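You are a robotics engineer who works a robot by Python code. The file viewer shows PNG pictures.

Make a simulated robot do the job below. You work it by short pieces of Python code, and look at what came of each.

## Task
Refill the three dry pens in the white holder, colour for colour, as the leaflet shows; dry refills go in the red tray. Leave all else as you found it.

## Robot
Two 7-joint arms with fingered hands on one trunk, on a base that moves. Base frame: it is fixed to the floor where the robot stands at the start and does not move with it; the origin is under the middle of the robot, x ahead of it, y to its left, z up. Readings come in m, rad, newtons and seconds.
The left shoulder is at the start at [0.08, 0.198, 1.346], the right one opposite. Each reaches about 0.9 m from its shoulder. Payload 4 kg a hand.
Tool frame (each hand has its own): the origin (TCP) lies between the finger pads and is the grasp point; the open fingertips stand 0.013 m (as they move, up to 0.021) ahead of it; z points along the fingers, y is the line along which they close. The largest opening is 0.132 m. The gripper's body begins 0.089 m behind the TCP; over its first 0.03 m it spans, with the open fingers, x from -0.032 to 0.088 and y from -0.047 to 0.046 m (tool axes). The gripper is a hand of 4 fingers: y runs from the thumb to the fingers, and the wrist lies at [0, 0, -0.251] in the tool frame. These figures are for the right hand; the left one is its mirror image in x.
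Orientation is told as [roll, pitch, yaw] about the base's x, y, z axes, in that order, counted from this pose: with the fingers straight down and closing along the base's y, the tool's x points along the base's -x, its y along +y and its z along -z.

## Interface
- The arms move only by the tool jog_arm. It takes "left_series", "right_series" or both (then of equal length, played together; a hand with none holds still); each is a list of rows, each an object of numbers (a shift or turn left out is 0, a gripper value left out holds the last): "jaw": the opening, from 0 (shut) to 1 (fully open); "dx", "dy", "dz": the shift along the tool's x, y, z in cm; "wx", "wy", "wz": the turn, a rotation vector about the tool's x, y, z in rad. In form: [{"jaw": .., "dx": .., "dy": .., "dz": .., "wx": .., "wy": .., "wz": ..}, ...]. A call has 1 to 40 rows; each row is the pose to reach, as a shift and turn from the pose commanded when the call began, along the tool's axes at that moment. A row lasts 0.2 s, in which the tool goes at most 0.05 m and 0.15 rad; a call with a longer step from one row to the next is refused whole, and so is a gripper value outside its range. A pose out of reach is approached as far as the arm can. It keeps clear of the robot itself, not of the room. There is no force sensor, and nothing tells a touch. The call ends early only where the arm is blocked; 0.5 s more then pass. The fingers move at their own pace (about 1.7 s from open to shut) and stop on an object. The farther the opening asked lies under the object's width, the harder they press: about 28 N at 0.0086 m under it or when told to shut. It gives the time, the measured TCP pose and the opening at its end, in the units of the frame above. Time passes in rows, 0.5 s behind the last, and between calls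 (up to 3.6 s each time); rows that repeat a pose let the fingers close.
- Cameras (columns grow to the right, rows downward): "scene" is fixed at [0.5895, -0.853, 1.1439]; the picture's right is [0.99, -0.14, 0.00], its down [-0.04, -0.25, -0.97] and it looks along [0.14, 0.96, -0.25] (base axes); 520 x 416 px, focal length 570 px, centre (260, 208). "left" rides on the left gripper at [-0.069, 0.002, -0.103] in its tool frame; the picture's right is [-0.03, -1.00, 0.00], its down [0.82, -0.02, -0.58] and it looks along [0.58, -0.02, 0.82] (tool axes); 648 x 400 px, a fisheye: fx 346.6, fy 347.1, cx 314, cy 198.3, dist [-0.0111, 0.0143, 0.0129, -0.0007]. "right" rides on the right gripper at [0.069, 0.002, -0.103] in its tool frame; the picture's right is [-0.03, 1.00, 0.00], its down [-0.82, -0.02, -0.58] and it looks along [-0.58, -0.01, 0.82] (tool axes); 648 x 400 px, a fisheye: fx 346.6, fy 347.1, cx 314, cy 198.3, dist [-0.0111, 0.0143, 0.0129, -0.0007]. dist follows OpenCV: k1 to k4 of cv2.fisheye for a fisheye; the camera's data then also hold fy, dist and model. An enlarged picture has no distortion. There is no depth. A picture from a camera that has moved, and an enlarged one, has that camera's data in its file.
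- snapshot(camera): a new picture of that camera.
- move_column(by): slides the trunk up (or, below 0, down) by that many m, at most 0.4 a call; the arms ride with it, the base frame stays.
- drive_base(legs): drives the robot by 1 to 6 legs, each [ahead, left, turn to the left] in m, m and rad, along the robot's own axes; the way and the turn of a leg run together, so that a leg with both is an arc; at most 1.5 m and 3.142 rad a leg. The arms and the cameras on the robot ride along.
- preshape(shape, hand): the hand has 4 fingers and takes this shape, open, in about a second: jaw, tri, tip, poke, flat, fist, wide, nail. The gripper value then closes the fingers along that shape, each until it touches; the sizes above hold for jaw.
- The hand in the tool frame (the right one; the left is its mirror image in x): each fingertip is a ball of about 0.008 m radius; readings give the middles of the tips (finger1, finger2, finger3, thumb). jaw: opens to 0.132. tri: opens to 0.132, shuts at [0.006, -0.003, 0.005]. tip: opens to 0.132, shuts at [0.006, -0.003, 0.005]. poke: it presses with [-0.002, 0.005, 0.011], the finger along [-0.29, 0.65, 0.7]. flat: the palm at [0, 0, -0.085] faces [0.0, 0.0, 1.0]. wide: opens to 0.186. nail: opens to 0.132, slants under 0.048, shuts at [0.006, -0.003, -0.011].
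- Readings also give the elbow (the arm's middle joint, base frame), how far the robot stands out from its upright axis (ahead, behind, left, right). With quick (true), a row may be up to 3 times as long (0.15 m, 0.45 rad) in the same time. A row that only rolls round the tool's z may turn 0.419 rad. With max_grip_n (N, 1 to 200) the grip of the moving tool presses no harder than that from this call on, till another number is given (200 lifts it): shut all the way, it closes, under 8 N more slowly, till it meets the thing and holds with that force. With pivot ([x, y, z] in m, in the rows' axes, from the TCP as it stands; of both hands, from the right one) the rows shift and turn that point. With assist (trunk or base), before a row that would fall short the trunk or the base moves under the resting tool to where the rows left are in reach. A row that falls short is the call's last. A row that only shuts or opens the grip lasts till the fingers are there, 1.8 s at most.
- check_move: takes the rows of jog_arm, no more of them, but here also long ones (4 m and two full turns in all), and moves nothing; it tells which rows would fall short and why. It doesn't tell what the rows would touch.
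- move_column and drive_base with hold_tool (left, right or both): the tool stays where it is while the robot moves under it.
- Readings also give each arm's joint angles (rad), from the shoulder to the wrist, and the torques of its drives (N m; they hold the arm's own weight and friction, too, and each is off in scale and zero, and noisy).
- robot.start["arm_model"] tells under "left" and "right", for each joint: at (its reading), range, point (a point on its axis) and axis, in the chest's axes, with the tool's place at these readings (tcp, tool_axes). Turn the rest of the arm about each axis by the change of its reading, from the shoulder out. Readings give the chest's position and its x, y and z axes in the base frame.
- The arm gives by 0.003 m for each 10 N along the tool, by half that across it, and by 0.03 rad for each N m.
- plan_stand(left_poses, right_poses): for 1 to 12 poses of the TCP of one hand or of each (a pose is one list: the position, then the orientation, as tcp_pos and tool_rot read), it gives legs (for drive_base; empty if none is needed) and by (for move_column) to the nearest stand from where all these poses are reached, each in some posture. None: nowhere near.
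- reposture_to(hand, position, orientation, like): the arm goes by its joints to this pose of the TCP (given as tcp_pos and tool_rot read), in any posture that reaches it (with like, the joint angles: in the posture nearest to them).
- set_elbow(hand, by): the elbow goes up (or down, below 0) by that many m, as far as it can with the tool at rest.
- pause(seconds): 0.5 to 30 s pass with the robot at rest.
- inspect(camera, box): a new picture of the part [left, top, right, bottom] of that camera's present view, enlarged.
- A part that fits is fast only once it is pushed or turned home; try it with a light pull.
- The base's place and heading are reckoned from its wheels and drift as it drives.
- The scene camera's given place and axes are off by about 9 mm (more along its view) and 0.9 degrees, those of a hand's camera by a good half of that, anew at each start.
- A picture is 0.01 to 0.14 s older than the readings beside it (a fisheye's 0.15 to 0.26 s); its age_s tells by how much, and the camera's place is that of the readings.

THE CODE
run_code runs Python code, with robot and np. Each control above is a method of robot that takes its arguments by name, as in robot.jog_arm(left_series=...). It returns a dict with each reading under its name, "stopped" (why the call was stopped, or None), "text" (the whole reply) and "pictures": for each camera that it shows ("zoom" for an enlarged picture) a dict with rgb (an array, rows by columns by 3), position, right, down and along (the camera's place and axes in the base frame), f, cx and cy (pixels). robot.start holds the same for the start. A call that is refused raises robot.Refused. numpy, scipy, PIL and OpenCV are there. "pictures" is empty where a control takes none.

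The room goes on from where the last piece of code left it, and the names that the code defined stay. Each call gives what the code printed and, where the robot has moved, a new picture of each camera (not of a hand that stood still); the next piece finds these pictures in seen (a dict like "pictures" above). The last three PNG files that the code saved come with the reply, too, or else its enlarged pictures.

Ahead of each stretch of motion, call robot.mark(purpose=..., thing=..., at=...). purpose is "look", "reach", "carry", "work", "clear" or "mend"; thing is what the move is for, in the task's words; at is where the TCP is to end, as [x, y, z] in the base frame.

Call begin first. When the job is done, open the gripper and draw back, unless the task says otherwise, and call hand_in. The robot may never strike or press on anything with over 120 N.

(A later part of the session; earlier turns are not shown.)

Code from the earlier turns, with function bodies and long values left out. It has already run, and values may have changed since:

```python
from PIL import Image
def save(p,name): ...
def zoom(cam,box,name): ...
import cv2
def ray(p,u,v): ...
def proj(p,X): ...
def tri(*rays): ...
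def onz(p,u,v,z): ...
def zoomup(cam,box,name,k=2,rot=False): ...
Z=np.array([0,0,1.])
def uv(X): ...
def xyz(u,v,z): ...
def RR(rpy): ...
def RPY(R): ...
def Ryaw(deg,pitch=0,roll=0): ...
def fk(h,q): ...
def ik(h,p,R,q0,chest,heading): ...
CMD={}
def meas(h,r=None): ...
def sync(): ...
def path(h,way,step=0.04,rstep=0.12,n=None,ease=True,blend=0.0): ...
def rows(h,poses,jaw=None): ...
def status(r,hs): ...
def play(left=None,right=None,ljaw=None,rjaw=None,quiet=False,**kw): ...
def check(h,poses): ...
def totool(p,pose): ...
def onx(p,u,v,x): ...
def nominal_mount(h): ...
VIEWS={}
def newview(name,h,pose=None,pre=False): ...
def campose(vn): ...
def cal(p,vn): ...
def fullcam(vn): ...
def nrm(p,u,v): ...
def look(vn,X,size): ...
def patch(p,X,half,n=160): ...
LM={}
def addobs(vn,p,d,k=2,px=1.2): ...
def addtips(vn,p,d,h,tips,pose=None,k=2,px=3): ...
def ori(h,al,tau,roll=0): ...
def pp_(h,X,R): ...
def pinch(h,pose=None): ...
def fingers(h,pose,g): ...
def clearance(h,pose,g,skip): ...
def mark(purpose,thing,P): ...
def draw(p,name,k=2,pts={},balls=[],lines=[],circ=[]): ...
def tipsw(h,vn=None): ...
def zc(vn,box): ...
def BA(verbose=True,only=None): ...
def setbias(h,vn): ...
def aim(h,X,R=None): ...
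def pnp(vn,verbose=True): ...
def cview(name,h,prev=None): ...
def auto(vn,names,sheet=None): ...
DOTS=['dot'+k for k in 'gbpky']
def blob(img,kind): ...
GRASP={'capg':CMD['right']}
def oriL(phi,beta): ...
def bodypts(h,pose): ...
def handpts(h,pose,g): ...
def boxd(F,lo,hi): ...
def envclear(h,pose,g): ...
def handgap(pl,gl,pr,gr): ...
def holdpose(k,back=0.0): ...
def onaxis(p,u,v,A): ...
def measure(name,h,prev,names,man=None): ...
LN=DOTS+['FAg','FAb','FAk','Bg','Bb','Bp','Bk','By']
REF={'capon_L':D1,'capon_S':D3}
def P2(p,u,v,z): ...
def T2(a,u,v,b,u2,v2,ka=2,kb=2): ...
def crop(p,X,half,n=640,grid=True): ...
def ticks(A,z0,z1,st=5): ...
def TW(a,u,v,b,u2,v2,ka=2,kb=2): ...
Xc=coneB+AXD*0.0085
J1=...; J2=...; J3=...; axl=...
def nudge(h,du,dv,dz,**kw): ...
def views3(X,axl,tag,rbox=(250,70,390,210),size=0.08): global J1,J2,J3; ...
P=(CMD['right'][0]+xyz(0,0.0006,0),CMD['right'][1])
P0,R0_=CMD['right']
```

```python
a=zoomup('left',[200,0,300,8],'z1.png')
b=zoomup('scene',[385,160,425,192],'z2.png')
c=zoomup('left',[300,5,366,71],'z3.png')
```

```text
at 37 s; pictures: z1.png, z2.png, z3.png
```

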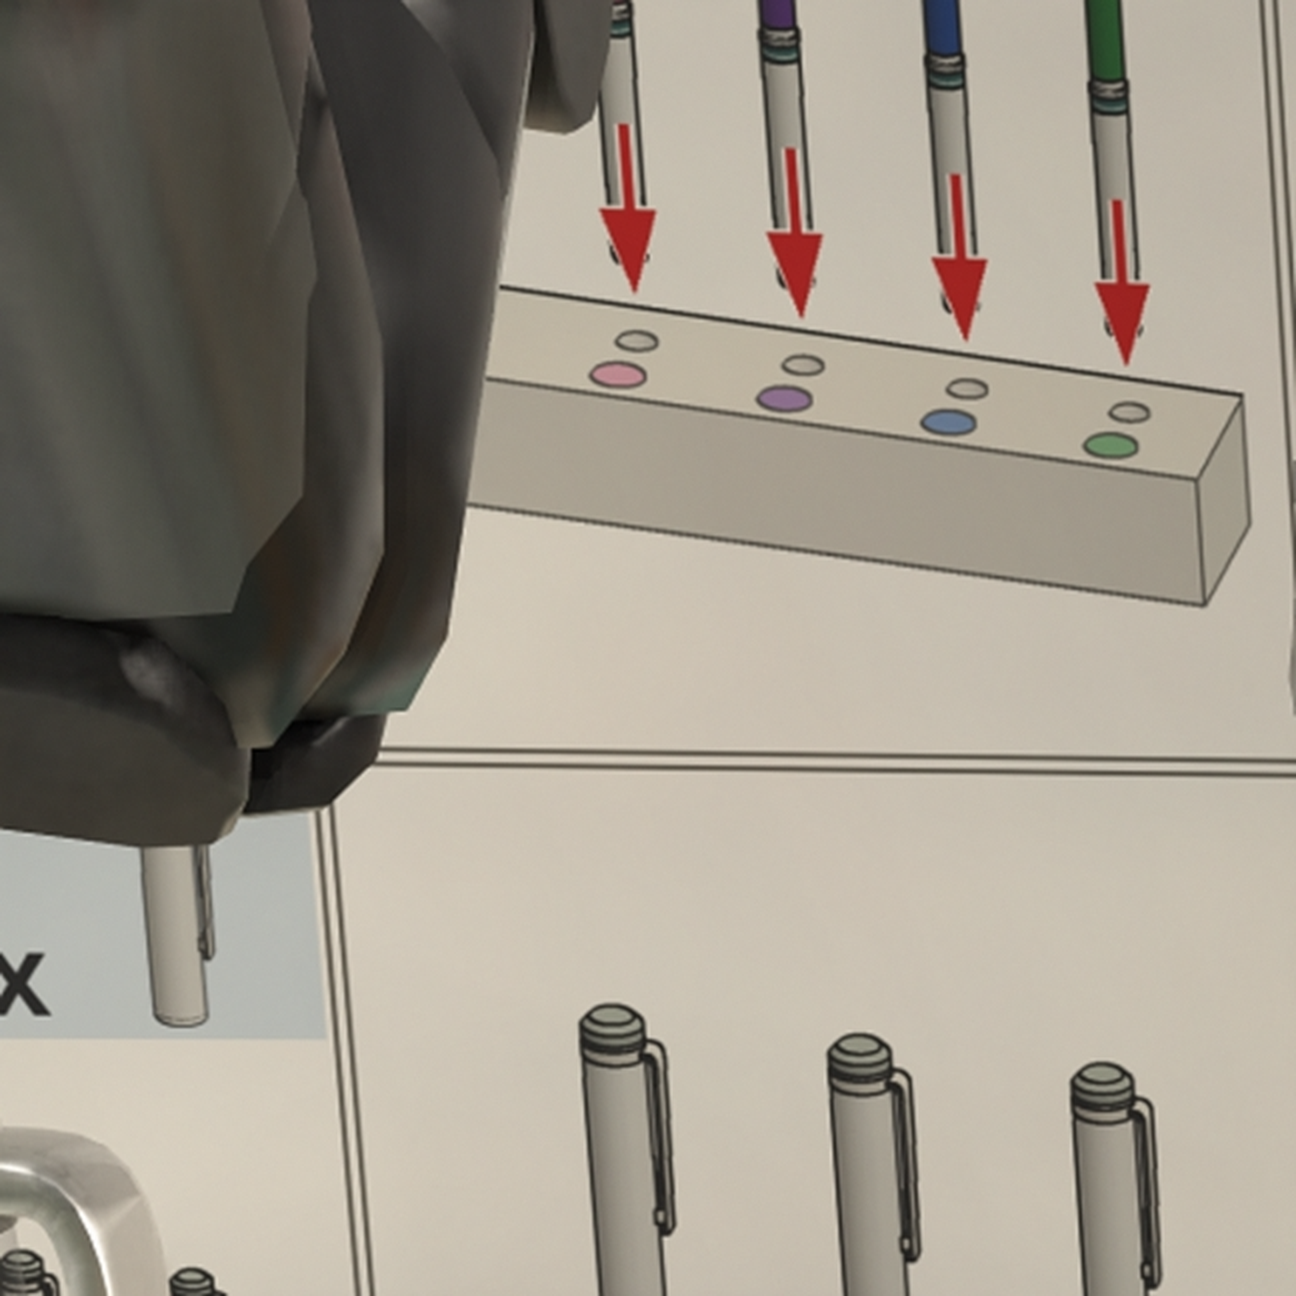

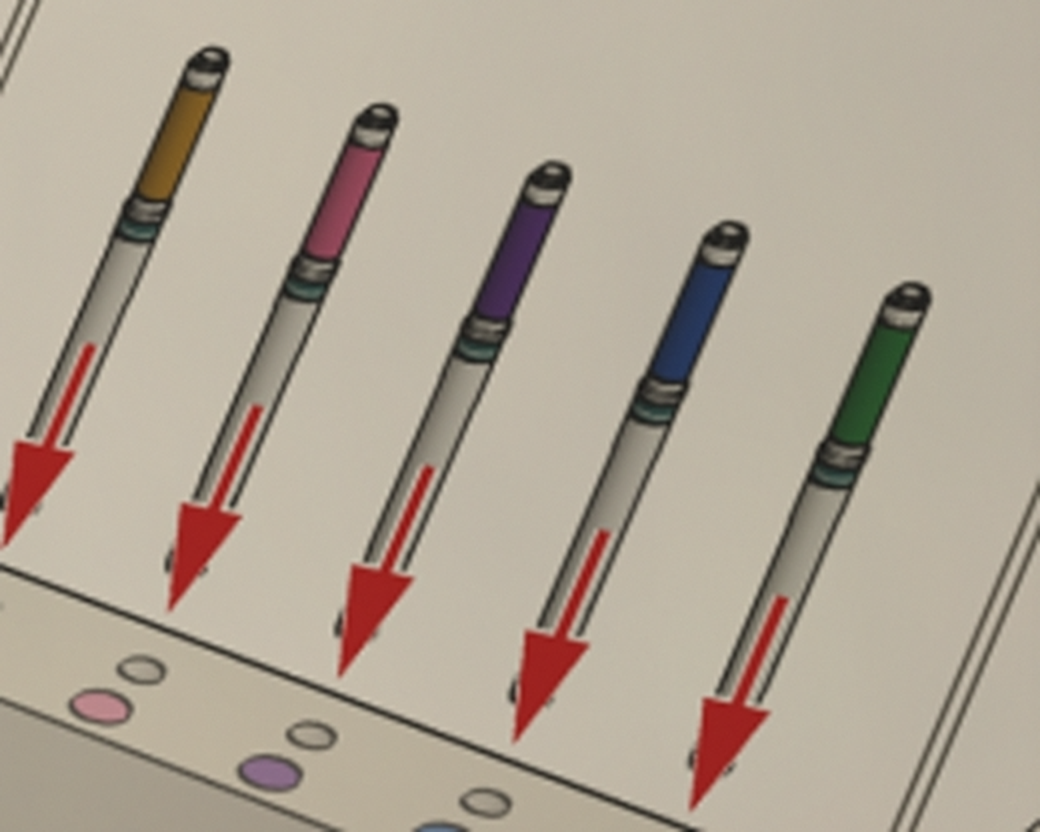

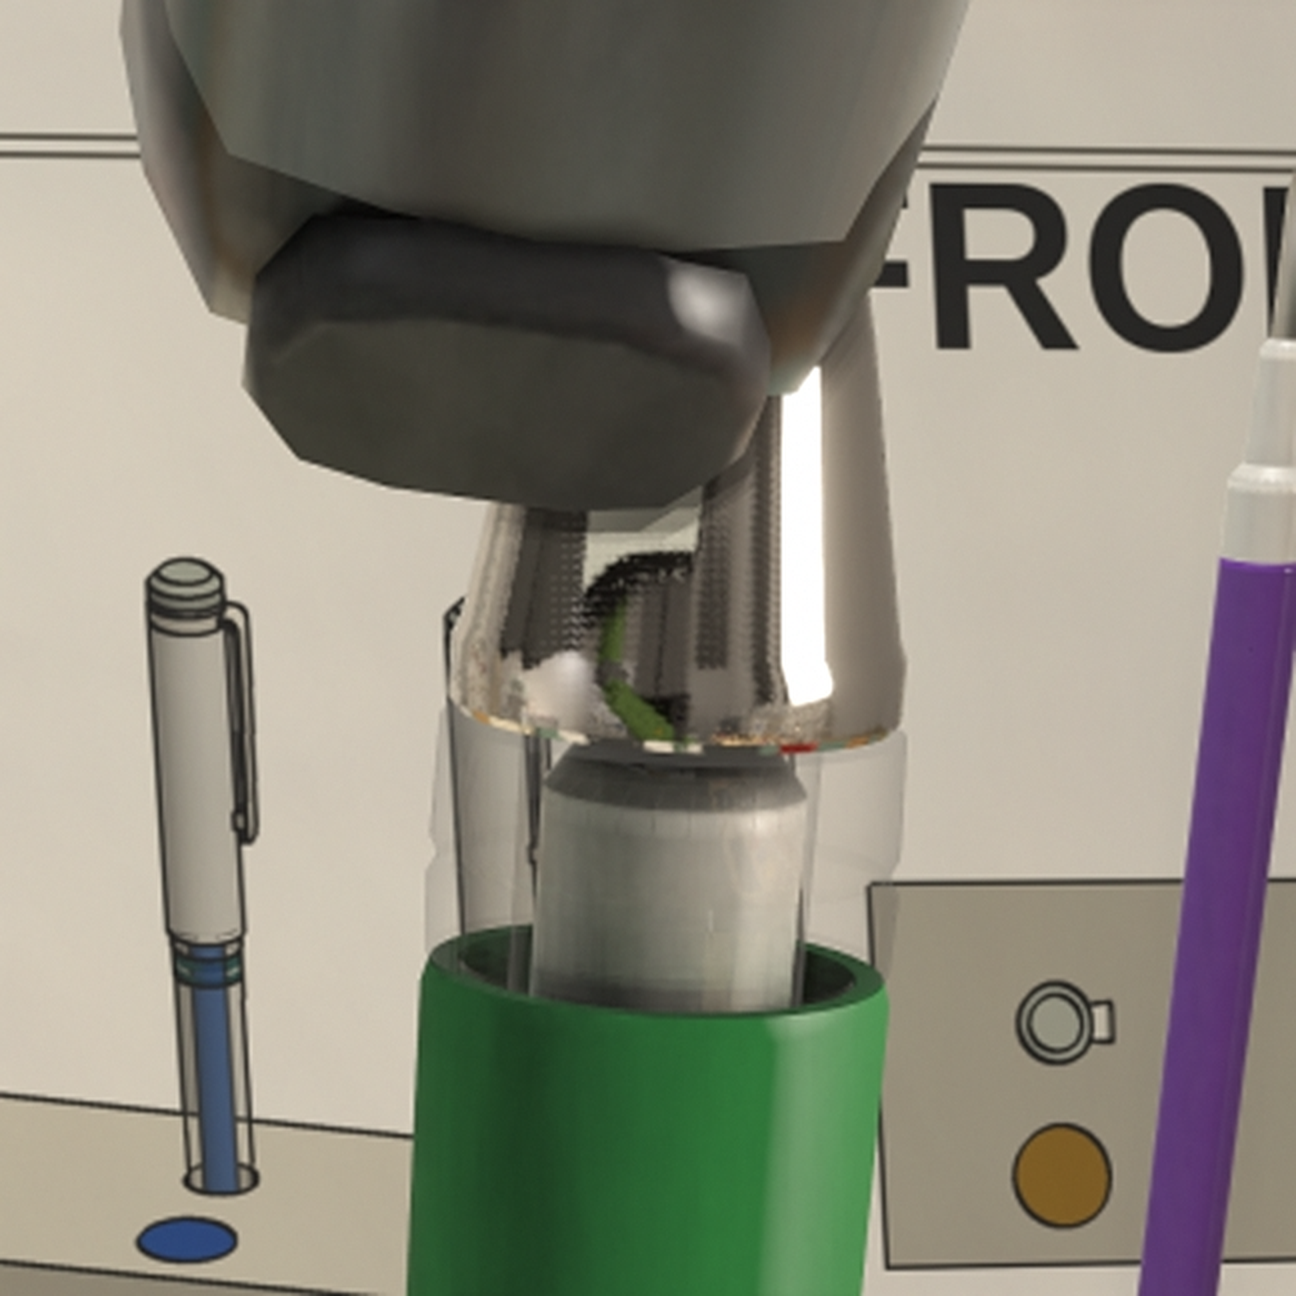

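```python
Xg=pinch('right',GRASP['coneg'])+xyz(0.0003,-0.0005,-0.0022)
RCONE=ori('right',110,9)
P=pp_('right',Xg,RCONE)
print(clearance('right',P,-0.003,'g'))
mark('reach','cone of the green pen',P[0])
pth=[CMD['right']]+path('right',[P],n=2,ease=False)+[P]
r=play(right=pth,rjaw=0.125)
views3(Xc,axl,'12')
```

```text
0.9
right t 38.5 uvz [ 0.5884 -0.3062  0.9113] err mm(uvz) [-0.1 -2.7 -0.8] rot err [-0.001 -0.001 -0.005] gap 0.0161
  tips [[0.0184, 0.0161, 0.0049], [-0.0181, 0.0152, 0.0055], [-0.0182, -0.0166, 0.0051], [0.0177, -0.016, 0.0041]] 
  q [-0.166, -0.674, 1.215, 1.37, 2.393, 2.398, -0.682] chest [0.2579, -0.1012, 1.3483]
R12 auto ['doty', 'w1']
R12 e [ 0.5 -0.6 -1.2 -6.3 -4.2 -1.1] sd [0.8 0.8 0.9 2.8 4.3 3.4] res {'doty': 0.3, 'w1': 0.0}
true pinch [ 0.5882 -0.322   0.9032] minus cmd [ 0.3 -0.9 -1.1]
L12 auto ['dotg', 'dotp', 'dotk', 'FAg', 'FAb', 'FAk', 'Bb', 'Bp', 'Bk', 'By']
L12 e [ 0.   0.6 -0.1  3.4 -0.7  4.6] sd [0.1 0.1 0.2 0.9 0.4 0.4] res {'dotg': 0.5, 'dotp': 0.4, 'dotk': 0.5, 'FAg': 0.7, 'FAb': 0.3, 'FAk': 0.1, 'Bb': 0.1, 'Bp': 0.5, 'Bk': 0.3, 'By': 0.3}
true pinch [ 0.5859 -0.3227  0.8514] minus cmd [ 0.2  0.5 -0.1]
at 39 s; pictures: scene, right, left, z1.png, z2.png, z3.png
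```

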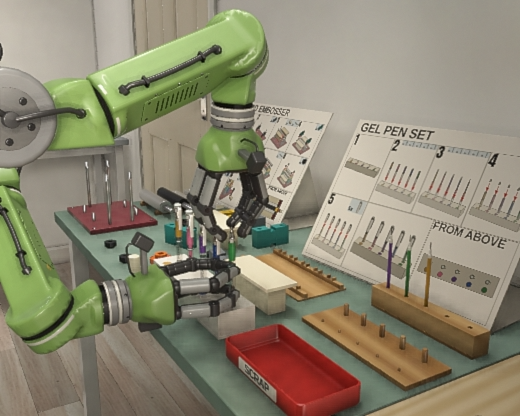

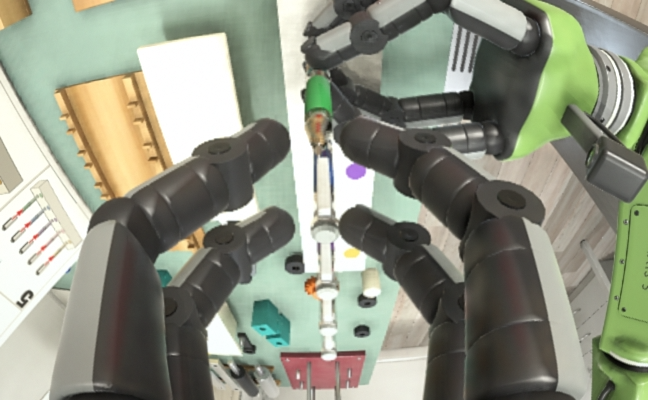

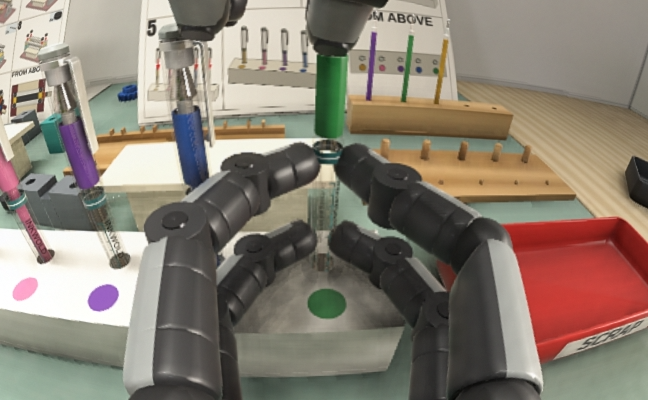

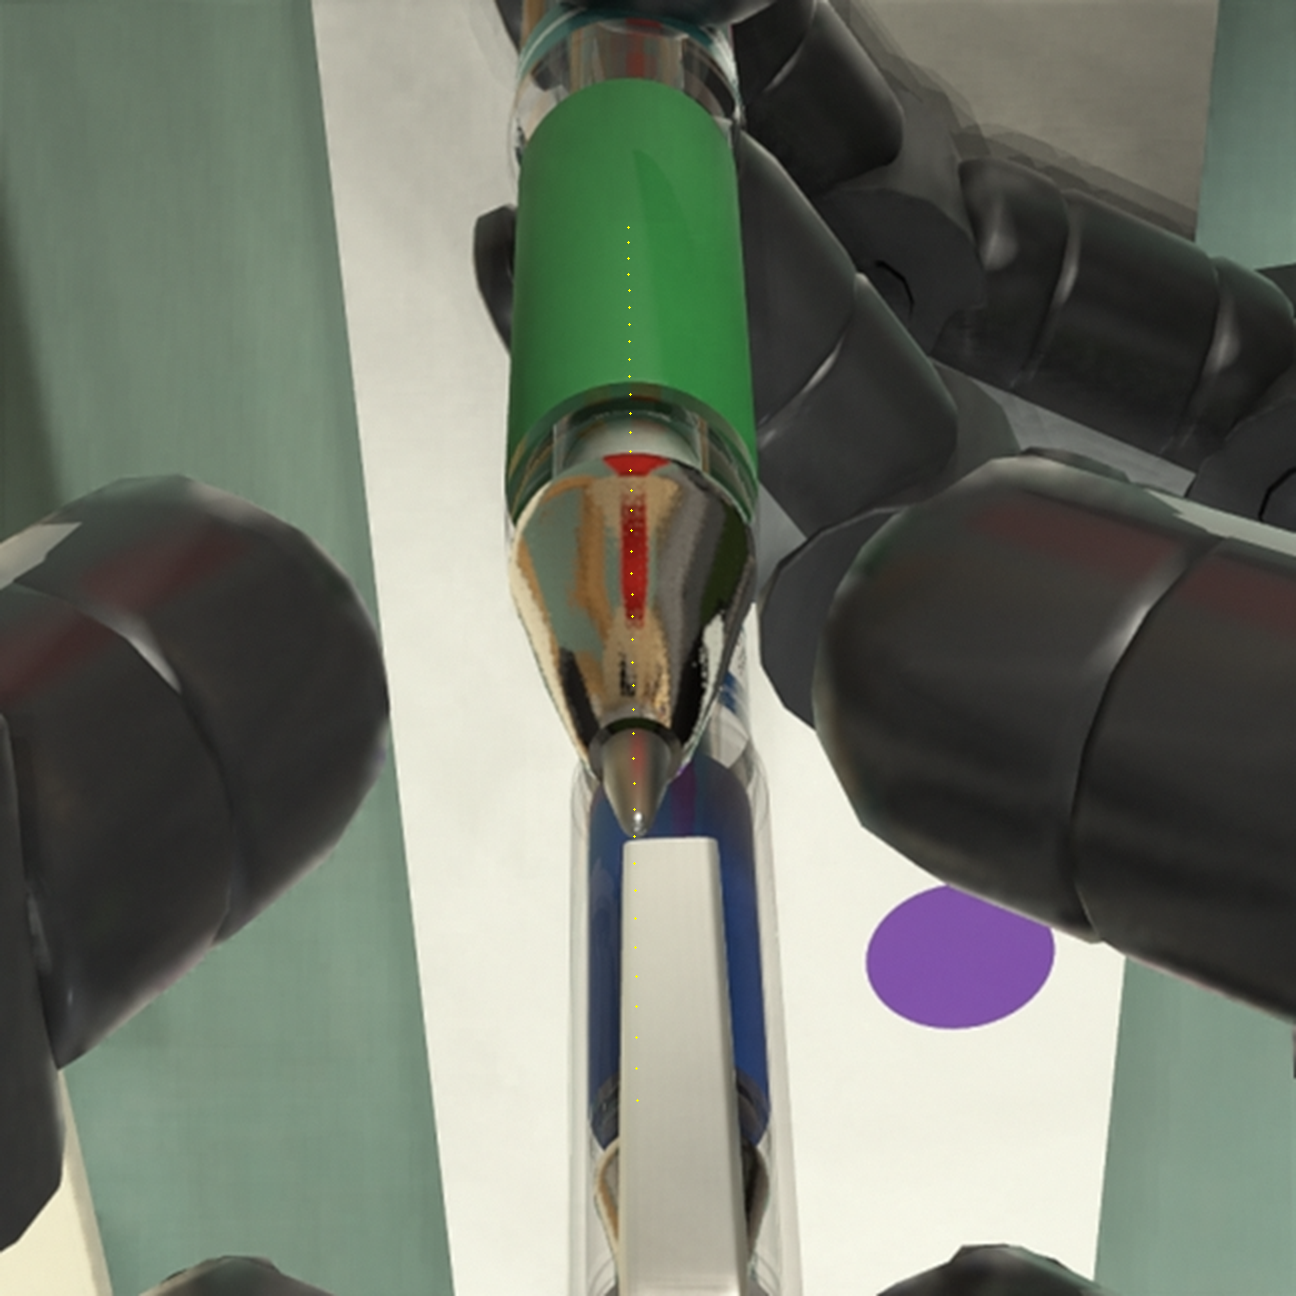

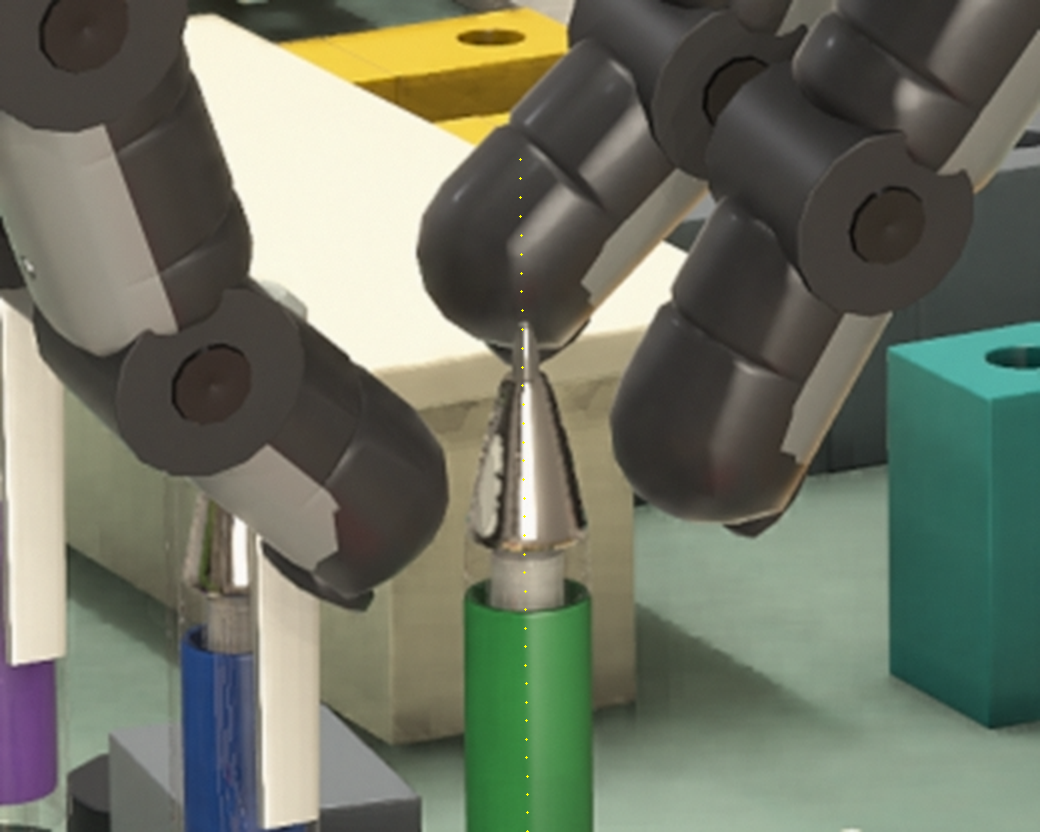

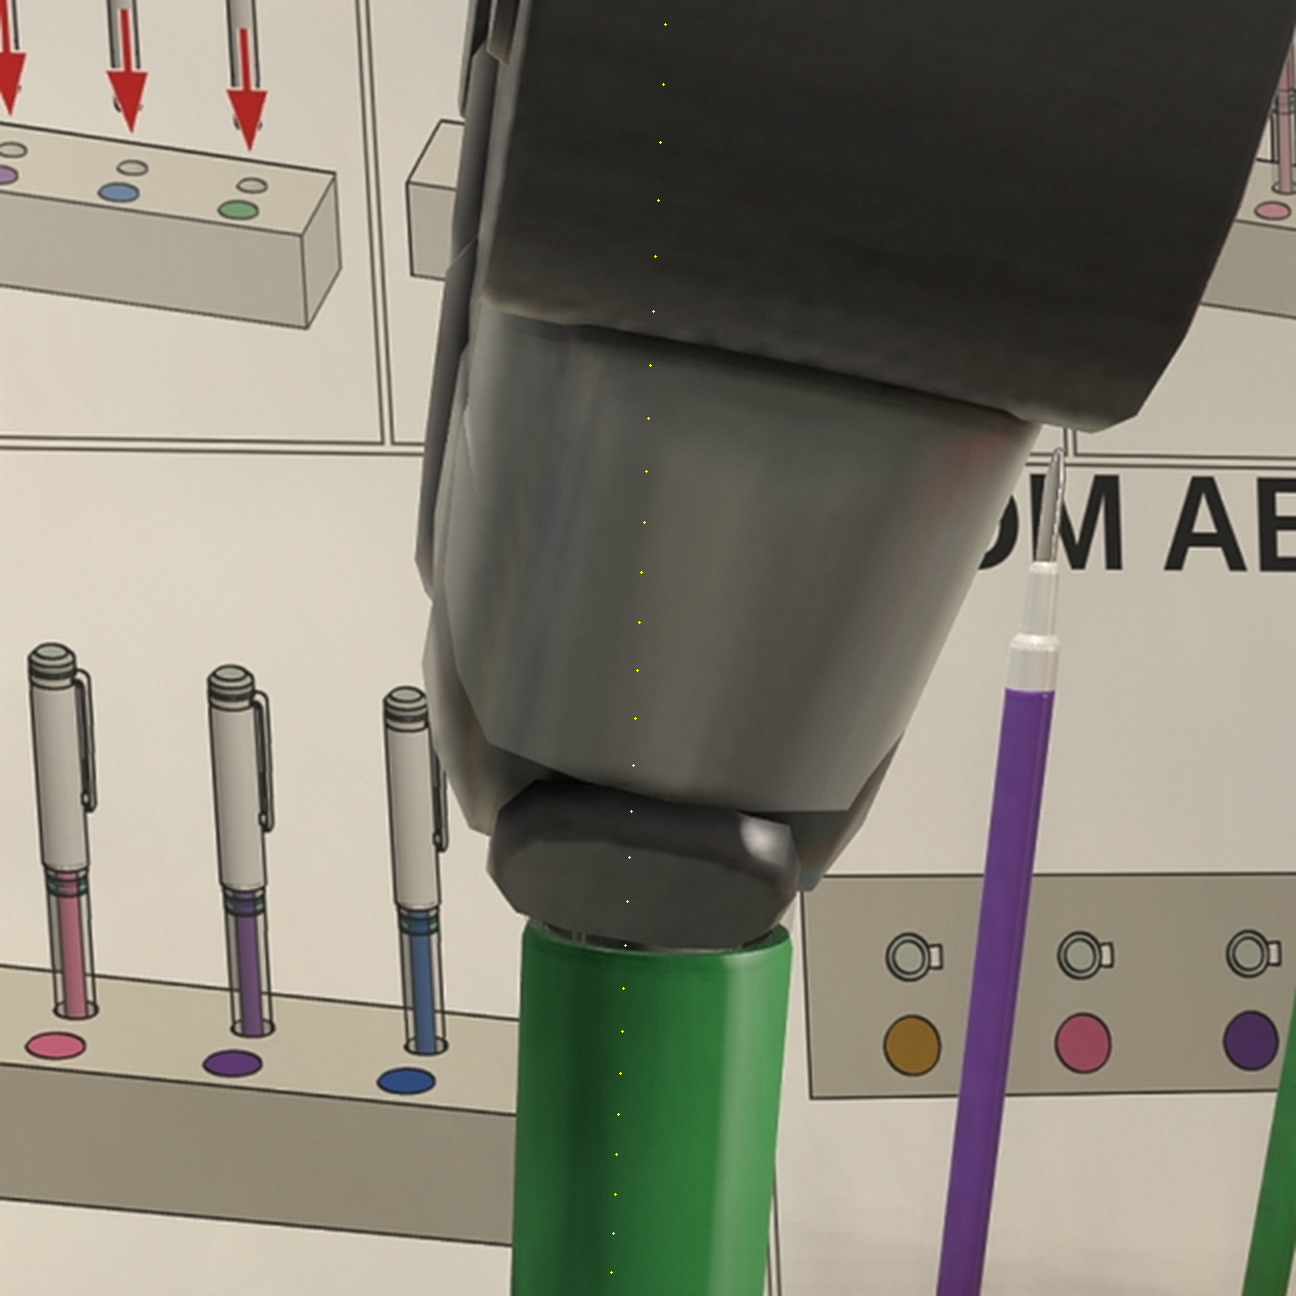

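```python
def sheet(X,tag,name='z1.png',half=0.02,n=640,lines=[],marks={},size=None):
    """right, scene and left camera about X, side by side, with mm ticks"""
    global PV
    measure_q('R'+tag,'right',DOTS+['w1','w2','gr1','gr2','teal','By','Bk']);measure_q('L'+tag,'left',LN)
    ims=[];PV=[]
    for vn in('R'+tag,'S','L'+tag):
        if vn!='S': VIEWS[vn]['use']=False
        c=fullcam(vn);u,v=proj(c,X);h=half*1.3/np.linalg.norm(X-c['position'])*c['f'];H,W=c['rgb'].shape[:2]
        if vn=='S': box=[u-h*1.25,v-h,u+h*1.25,v+h]
        else: box=[u-h,v-h,u+h,v+h]
        if box[1]<0: box=[u-h*1.2,0,u+h*1.2,max(10,2*v)]
        box=[int(np.clip(b,0,m)) for b,m in zip(box,(W,H,W,H))]
        if box[2]-box[0]<4 or box[3]-box[1]<4: ims.append(np.zeros((n,n,3),np.uint8));PV.append(None);continue
        p=zc(vn,box)
        # re-aim a virtual pinhole camera at X
        w=X-p['position'];L=np.linalg.norm(w);w=w/L;rt=np.cross(-Z if vn[0]!='R' else p['down'],w);rt/=np.linalg.norm(rt);dn=np.cross(w,rt)
        q=dict(position=p['position'],right=rt,down=dn,along=w,f=L/half*n/2,cx=n/2,cy=n/2)
        Kp=np.array([[p['f'],0,p['cx']-.5],[0,p['f'],p['cy']-.5],[0,0,1]]);Kq=np.array([[q['f'],0,q['cx']-.5],[0,q['f'],q['cy']-.5],[0,0,1]])
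        Hm=Kp@np.array([p['right'],p['down'],p['along']])@np.array([rt,dn,w]).T@np.linalg.inv(Kq)
        img=cv2.warpPerspective(p['rgb'],Hm,(n,n),flags=cv2.INTER_CUBIC|cv2.WARP_INVERSE_MAP);q['rgb']=img.copy();PV.append(q)
        for A_,B_ in lines:
            for t in np.linspace(0,1,40): cv2.circle(img,tuple(int(x) for x in proj(q,A_+(B_-A_)*t)),1,(255,255,0),-1)
        for k,M_ in marks.items():
            x,y=(int(a) for a in proj(q,M_));cv2.drawMarker(img,(x,y),(255,0,0),cv2.MARKER_CROSS,12,1)
        for i in range(0,n,40): cv2.line(img,(i,0),(i,5),(255,0,0));cv2.line(img,(0,i),(5,i),(255,0,0))
        ims.append(img)
    Image.fromarray(np.hstack(ims)).save(name)
def measure_q(name,h,names):
    import io,contextlib
    with contextlib.redirect_stdout(io.StringIO()): measure(name,h,None,names)
P=(CMD['right'][0]+xyz(-0.0009,-0.0008,0),CMD['right'][1])
mark('work','cone of the green pen',P[0]+Z*0.005)
r=play(right=[P,P,P],rjaw=[0.125,0,0],max_grip_n=14)
sheet(Xc,'13','z1.png')
GRASP['coneg']=CMD['right'];P0,R0_=CMD['right']
r=play(right=[(P0+Z*d,R0_) for d in(0.002,0.004,0.005,0.005)])
sheet(Xc,'14','z2.png')
for vn in('L13','L14'): print(uv(pinch('left',VIEWS[vn]['fit'])))
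```

```text
right t 40.0 uvz [ 0.5871 -0.3061  0.9115] err mm(uvz) [-0.4 -1.8 -0.6] rot err [-0.001 -0.001 -0.005] gap 0.0032
  tips [[0.0185, 0.0086, 0.0053], [-0.0189, 0.0048, 0.0042], [-0.0178, -0.0047, 0.0039], [0.0181, -0.0093, 0.0037]] 
  q [-0.164, -0.677, 1.215, 1.374, 2.391, 2.398, -0.684] chest [0.2578, -0.1011, 1.3483]
right t 40.9 uvz [ 0.5859 -0.3041  0.9159] err mm(uvz) [-1.7  0.2 -1.2] rot err [-0.001 -0.001 -0.005] gap 0.0036
  tips [[0.018, 0.0055, 0.0044], [-0.0184, 0.0067, 0.0037], [-0.0174, -0.0063, 0.0031], [0.0181, -0.0093, 0.0037]] 
  q [-0.168, -0.686, 1.232, 1.375, 2.381, 2.416, -0.693] chest [0.2576, -0.1011, 1.3483]
[ 0.5861 -0.3228  0.8514]
[ 0.5856 -0.3229  0.8517]
at 41 s; pictures: scene, right, left, z1.png, z2.png
```

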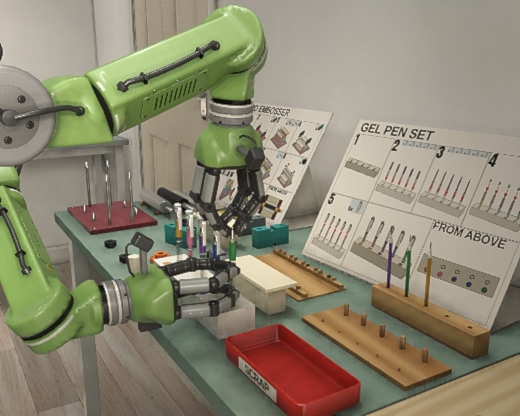

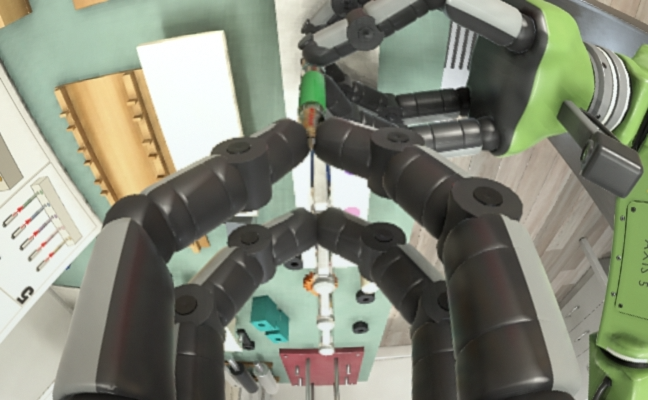

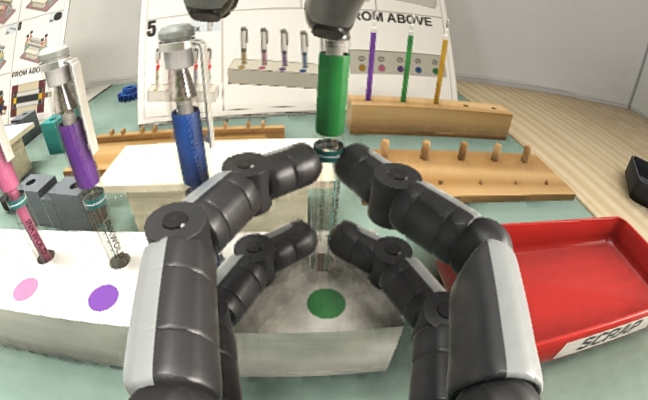

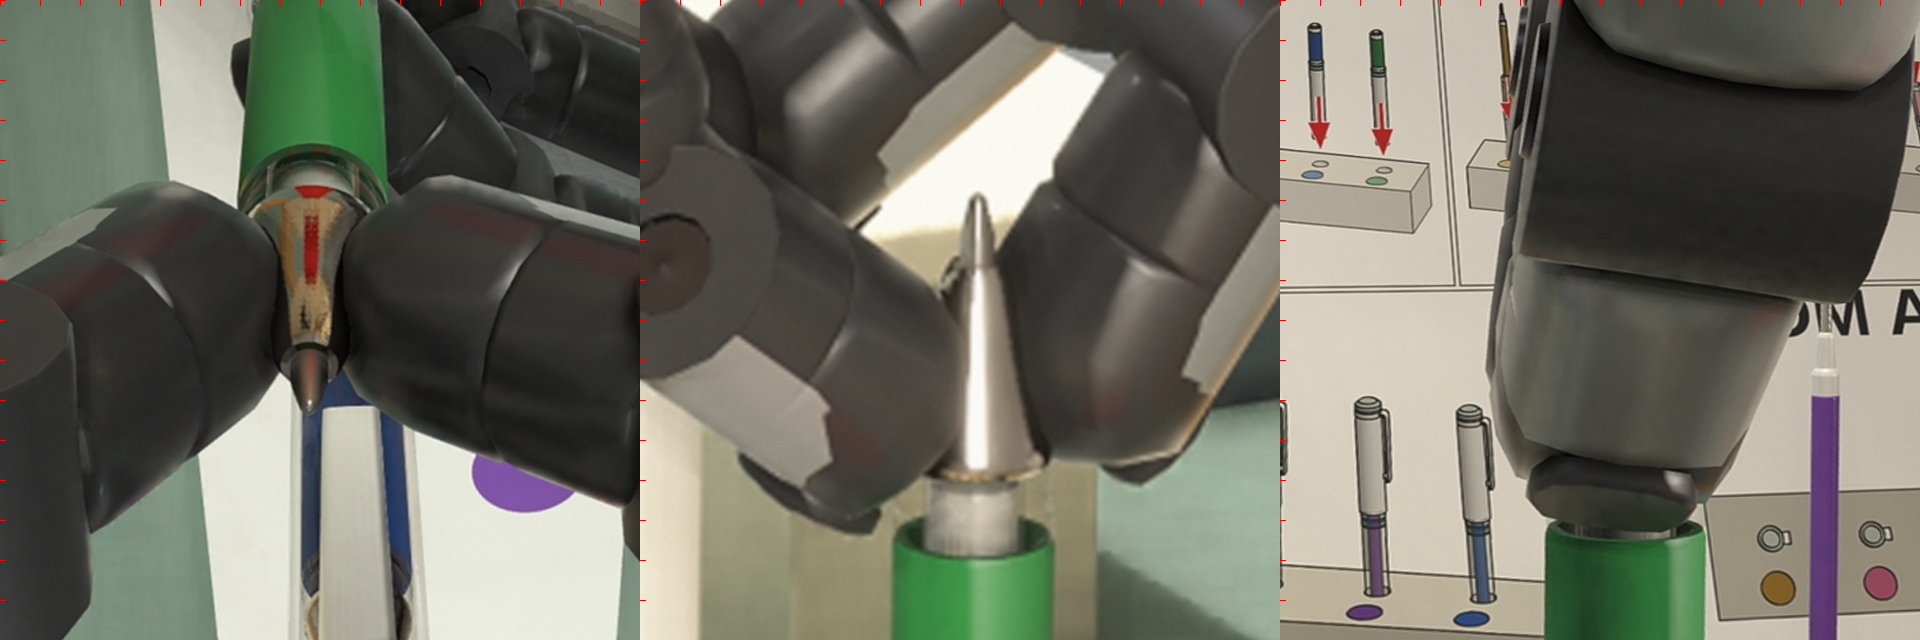

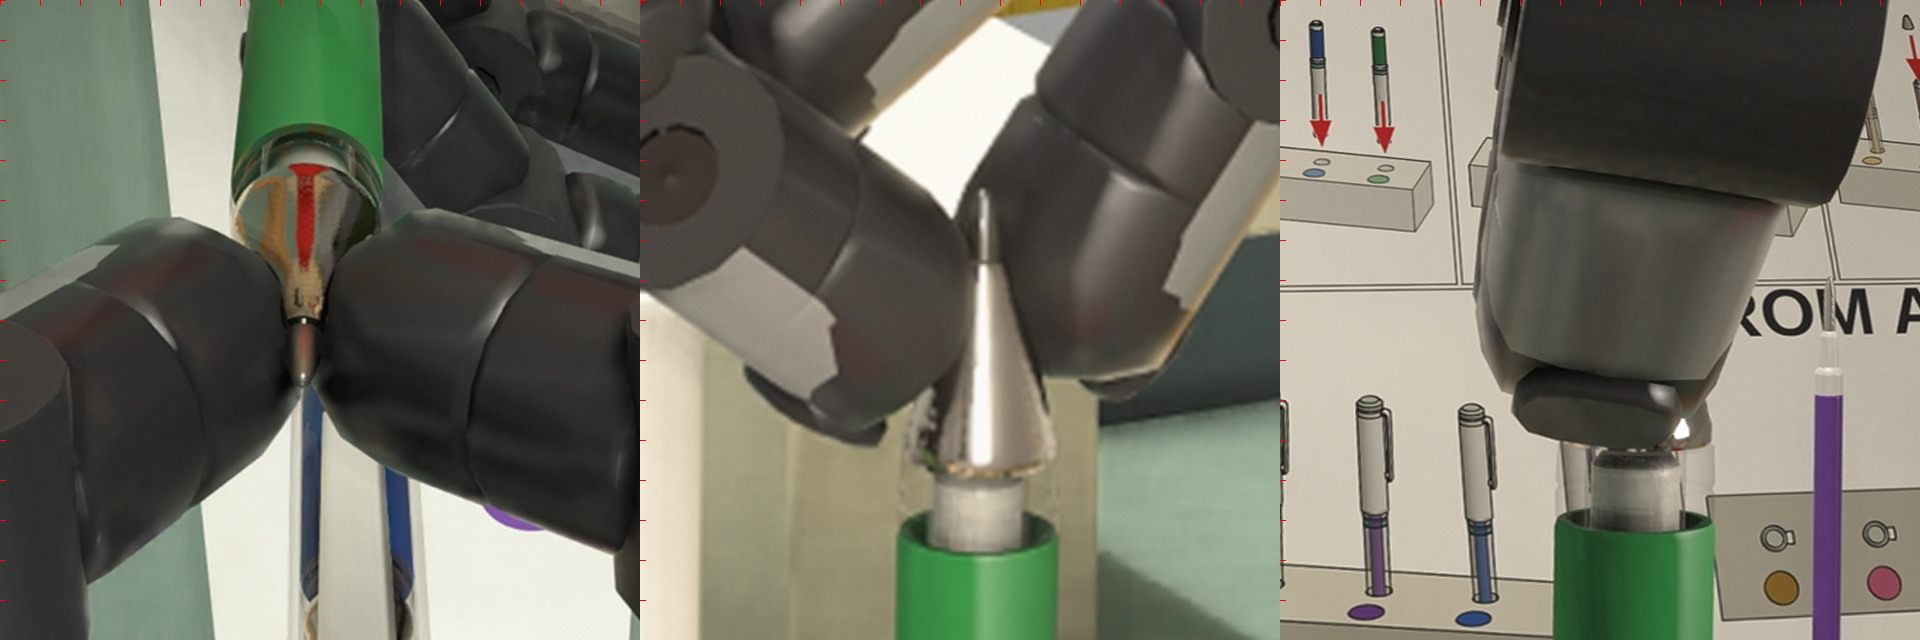

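```python
LOG=[]
_play=play
def play(*a,**k):
    r=_play(*a,**k);LOG.append({x:v for x,v in r.items() if x not in('pictures','text')});return r
print(r['right_joint torques'],r['left_joint torques'])
Xg=pinch('right',GRASP['coneg'])+xyz(0.0002,-0.0003,0.006)
RCONE=ori('right',110,0)
P=pp_('right',Xg,RCONE);PL=(CMD['left'][0]+Z*0.006,CMD['left'][1])
print([clearance('right',pp_('right',Xg,ori('right',a,0)),0.0,'g') for a in range(60,230,10)])
mark('reach','cone of the green pen',P[0])
pth=[CMD['right']]+path('right',[P],n=3,ease=False)+[P];pl=[CMD['left']]+path('left',[PL],n=3,ease=False)+[PL]
r=play(right=pth,left=pl,rjaw=0.125)
print(r['right_joint torques'],r['left_joint torques'])
Xc=Xc+Z*0.004
sheet(Xc,'15','z1.png')
```

```text
[1.34, 4.14, 10.55, 5.49, -0.08, 0.1, 0.16] [1.34, 7.03, 5.39, 3.75, -0.38, 0.14, 0.14]
[np.float64(16.4), np.float64(11.2), np.float64(6.6), np.float64(2.6), np.float64(0.8), np.float64(2.1), np.float64(1.2), np.float64(1.1), np.float64(4.0), np.float64(8.3), np.float64(13.2), np.float64(18.4), np.float64(24.0), np.float64(23.2), np.float64(22.7), np.float64(23.0), np.float64(24.1)]
left t 43.2 uvz [ 0.5774 -0.3225  0.8397] err mm(uvz) [-2.8  0.3  0.2] rot err [0.006 0.    0.001] gap 0.0054
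  tips [[-0.0187, 0.0031, 0.0013], [0.0181, 0.0074, 0.0038], [0.0179, -0.0079, 0.0035], [-0.0181, -0.0065, 0.0035]] 
  q [-1.417, -0.023, 0.271, 0.784, 0.958, 1.679, 0.038] chest [0.2553, -0.1012, 1.3488]
right t 43.2 uvz [ 0.5864 -0.3044  0.9158] err mm(uvz) [-1.4 -0.9  0.6] rot err [-0.002 -0.015 -0.005] gap 0.0165
  tips [[0.0178, 0.016, 0.0065], [-0.0187, 0.0161, 0.0051], [-0.0184, -0.0167, 0.0048], [0.0177, -0.0194, 0.0059]] 
  q [-0.293, -0.67, 1.274, 1.306, 2.19, 2.443, -0.644] chest [0.2553, -0.1012, 1.3488]
[1.04, 3.24, 9.24, 4.48, 0.2, 0.63, 0.27] [3.16, 8.35, 7.0, 4.78, -0.76, 0.0, 0.03]
at 43 s; pictures: scene, right, left, z1.png
```

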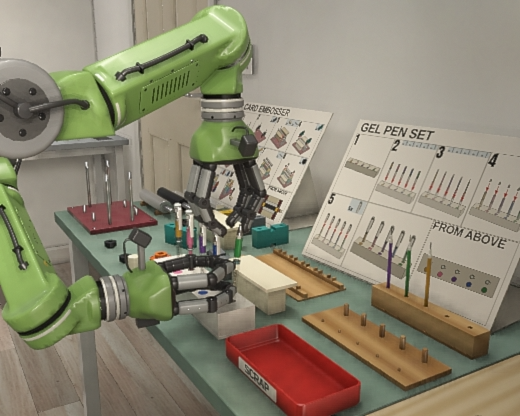

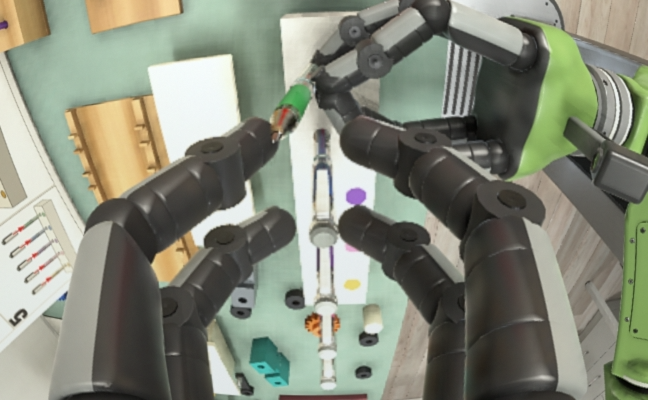

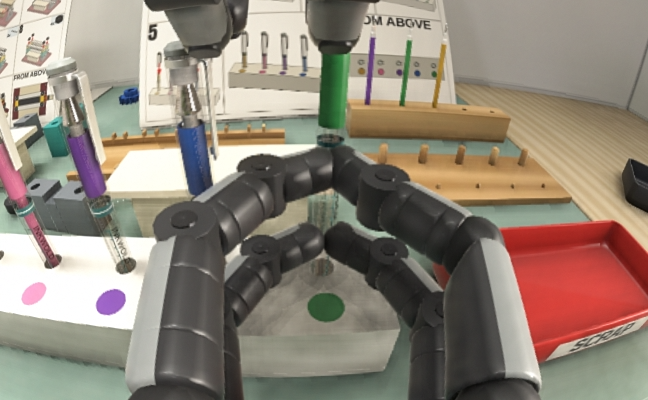

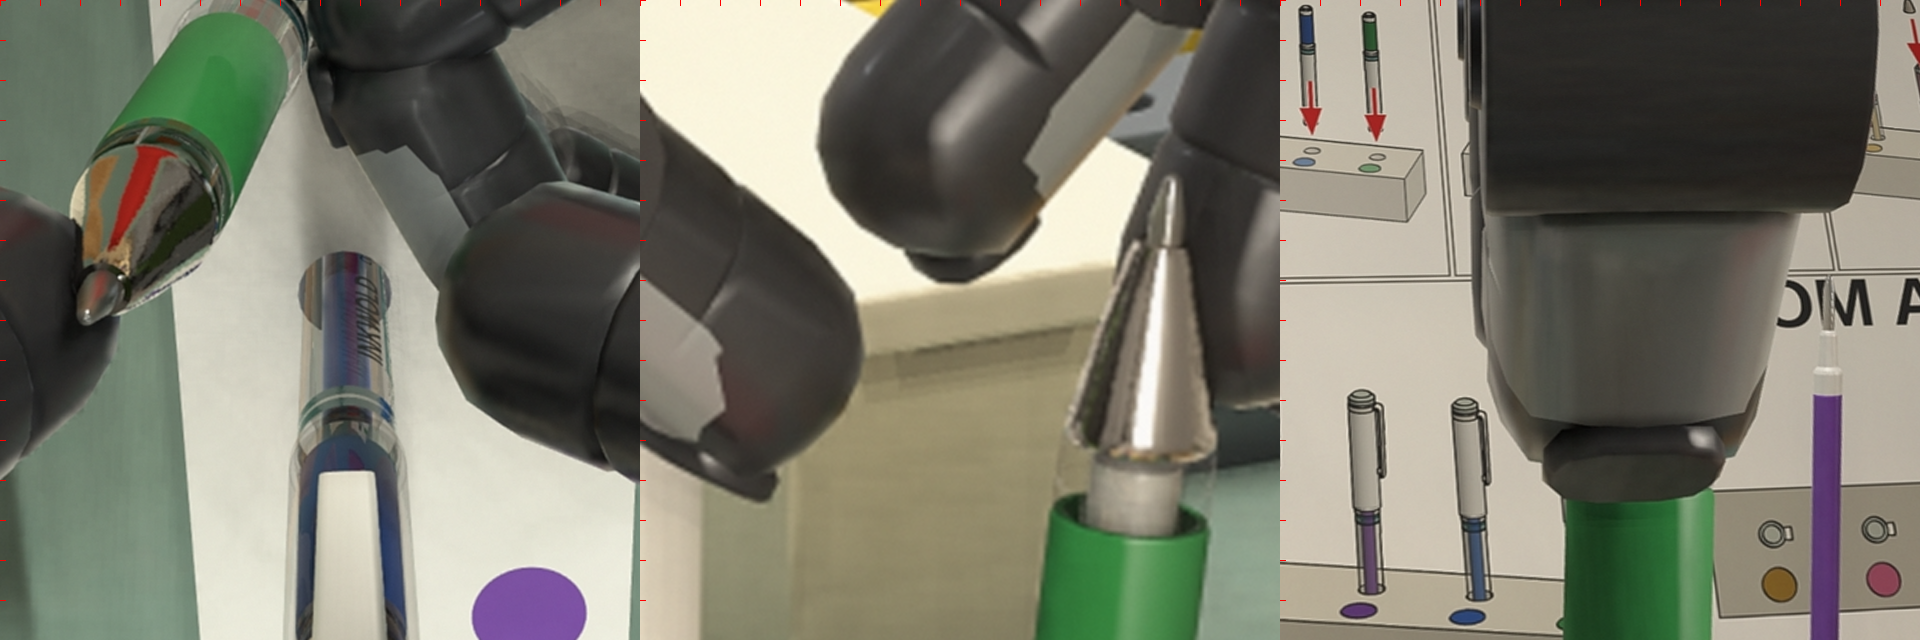

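```python
K1=zc('S',[190,215,280,345]);draw(K1,'z1.png',pts=LM)
K2=zc('L15',[230,110,430,330]);draw(K2,'z2.png',pts=LM)
for vn in('L15','R15'): pnp(vn)
```

```text
L15 e [-2.8 -0.3  0.2  4.   0.6  3. ] sd [0.1 0.1 0.2 0.9 0.5 0.4] res {'dotg': 0.3, 'dotp': 0.5, 'dotk': 0.8, 'FAg': 0.8, 'FAb': 0.3, 'FAk': 0.1, 'Bb': 0.1, 'Bp': 0.4, 'Bk': 0.2, 'By': 0.3}
R15 e [ 0.6 -0.2 -0.8 -0.4 -6.9 -0.2] sd [0.5 0.3 0.7 1.7 2.9 1.1] res {'dotp': 0.4, 'doty': 1.0, 'w1': 0.2, 'w2': 1.9, 'gr2': 1.4, 'teal': 0.9}
at 43 s; pictures: z1.png, z2.png
```

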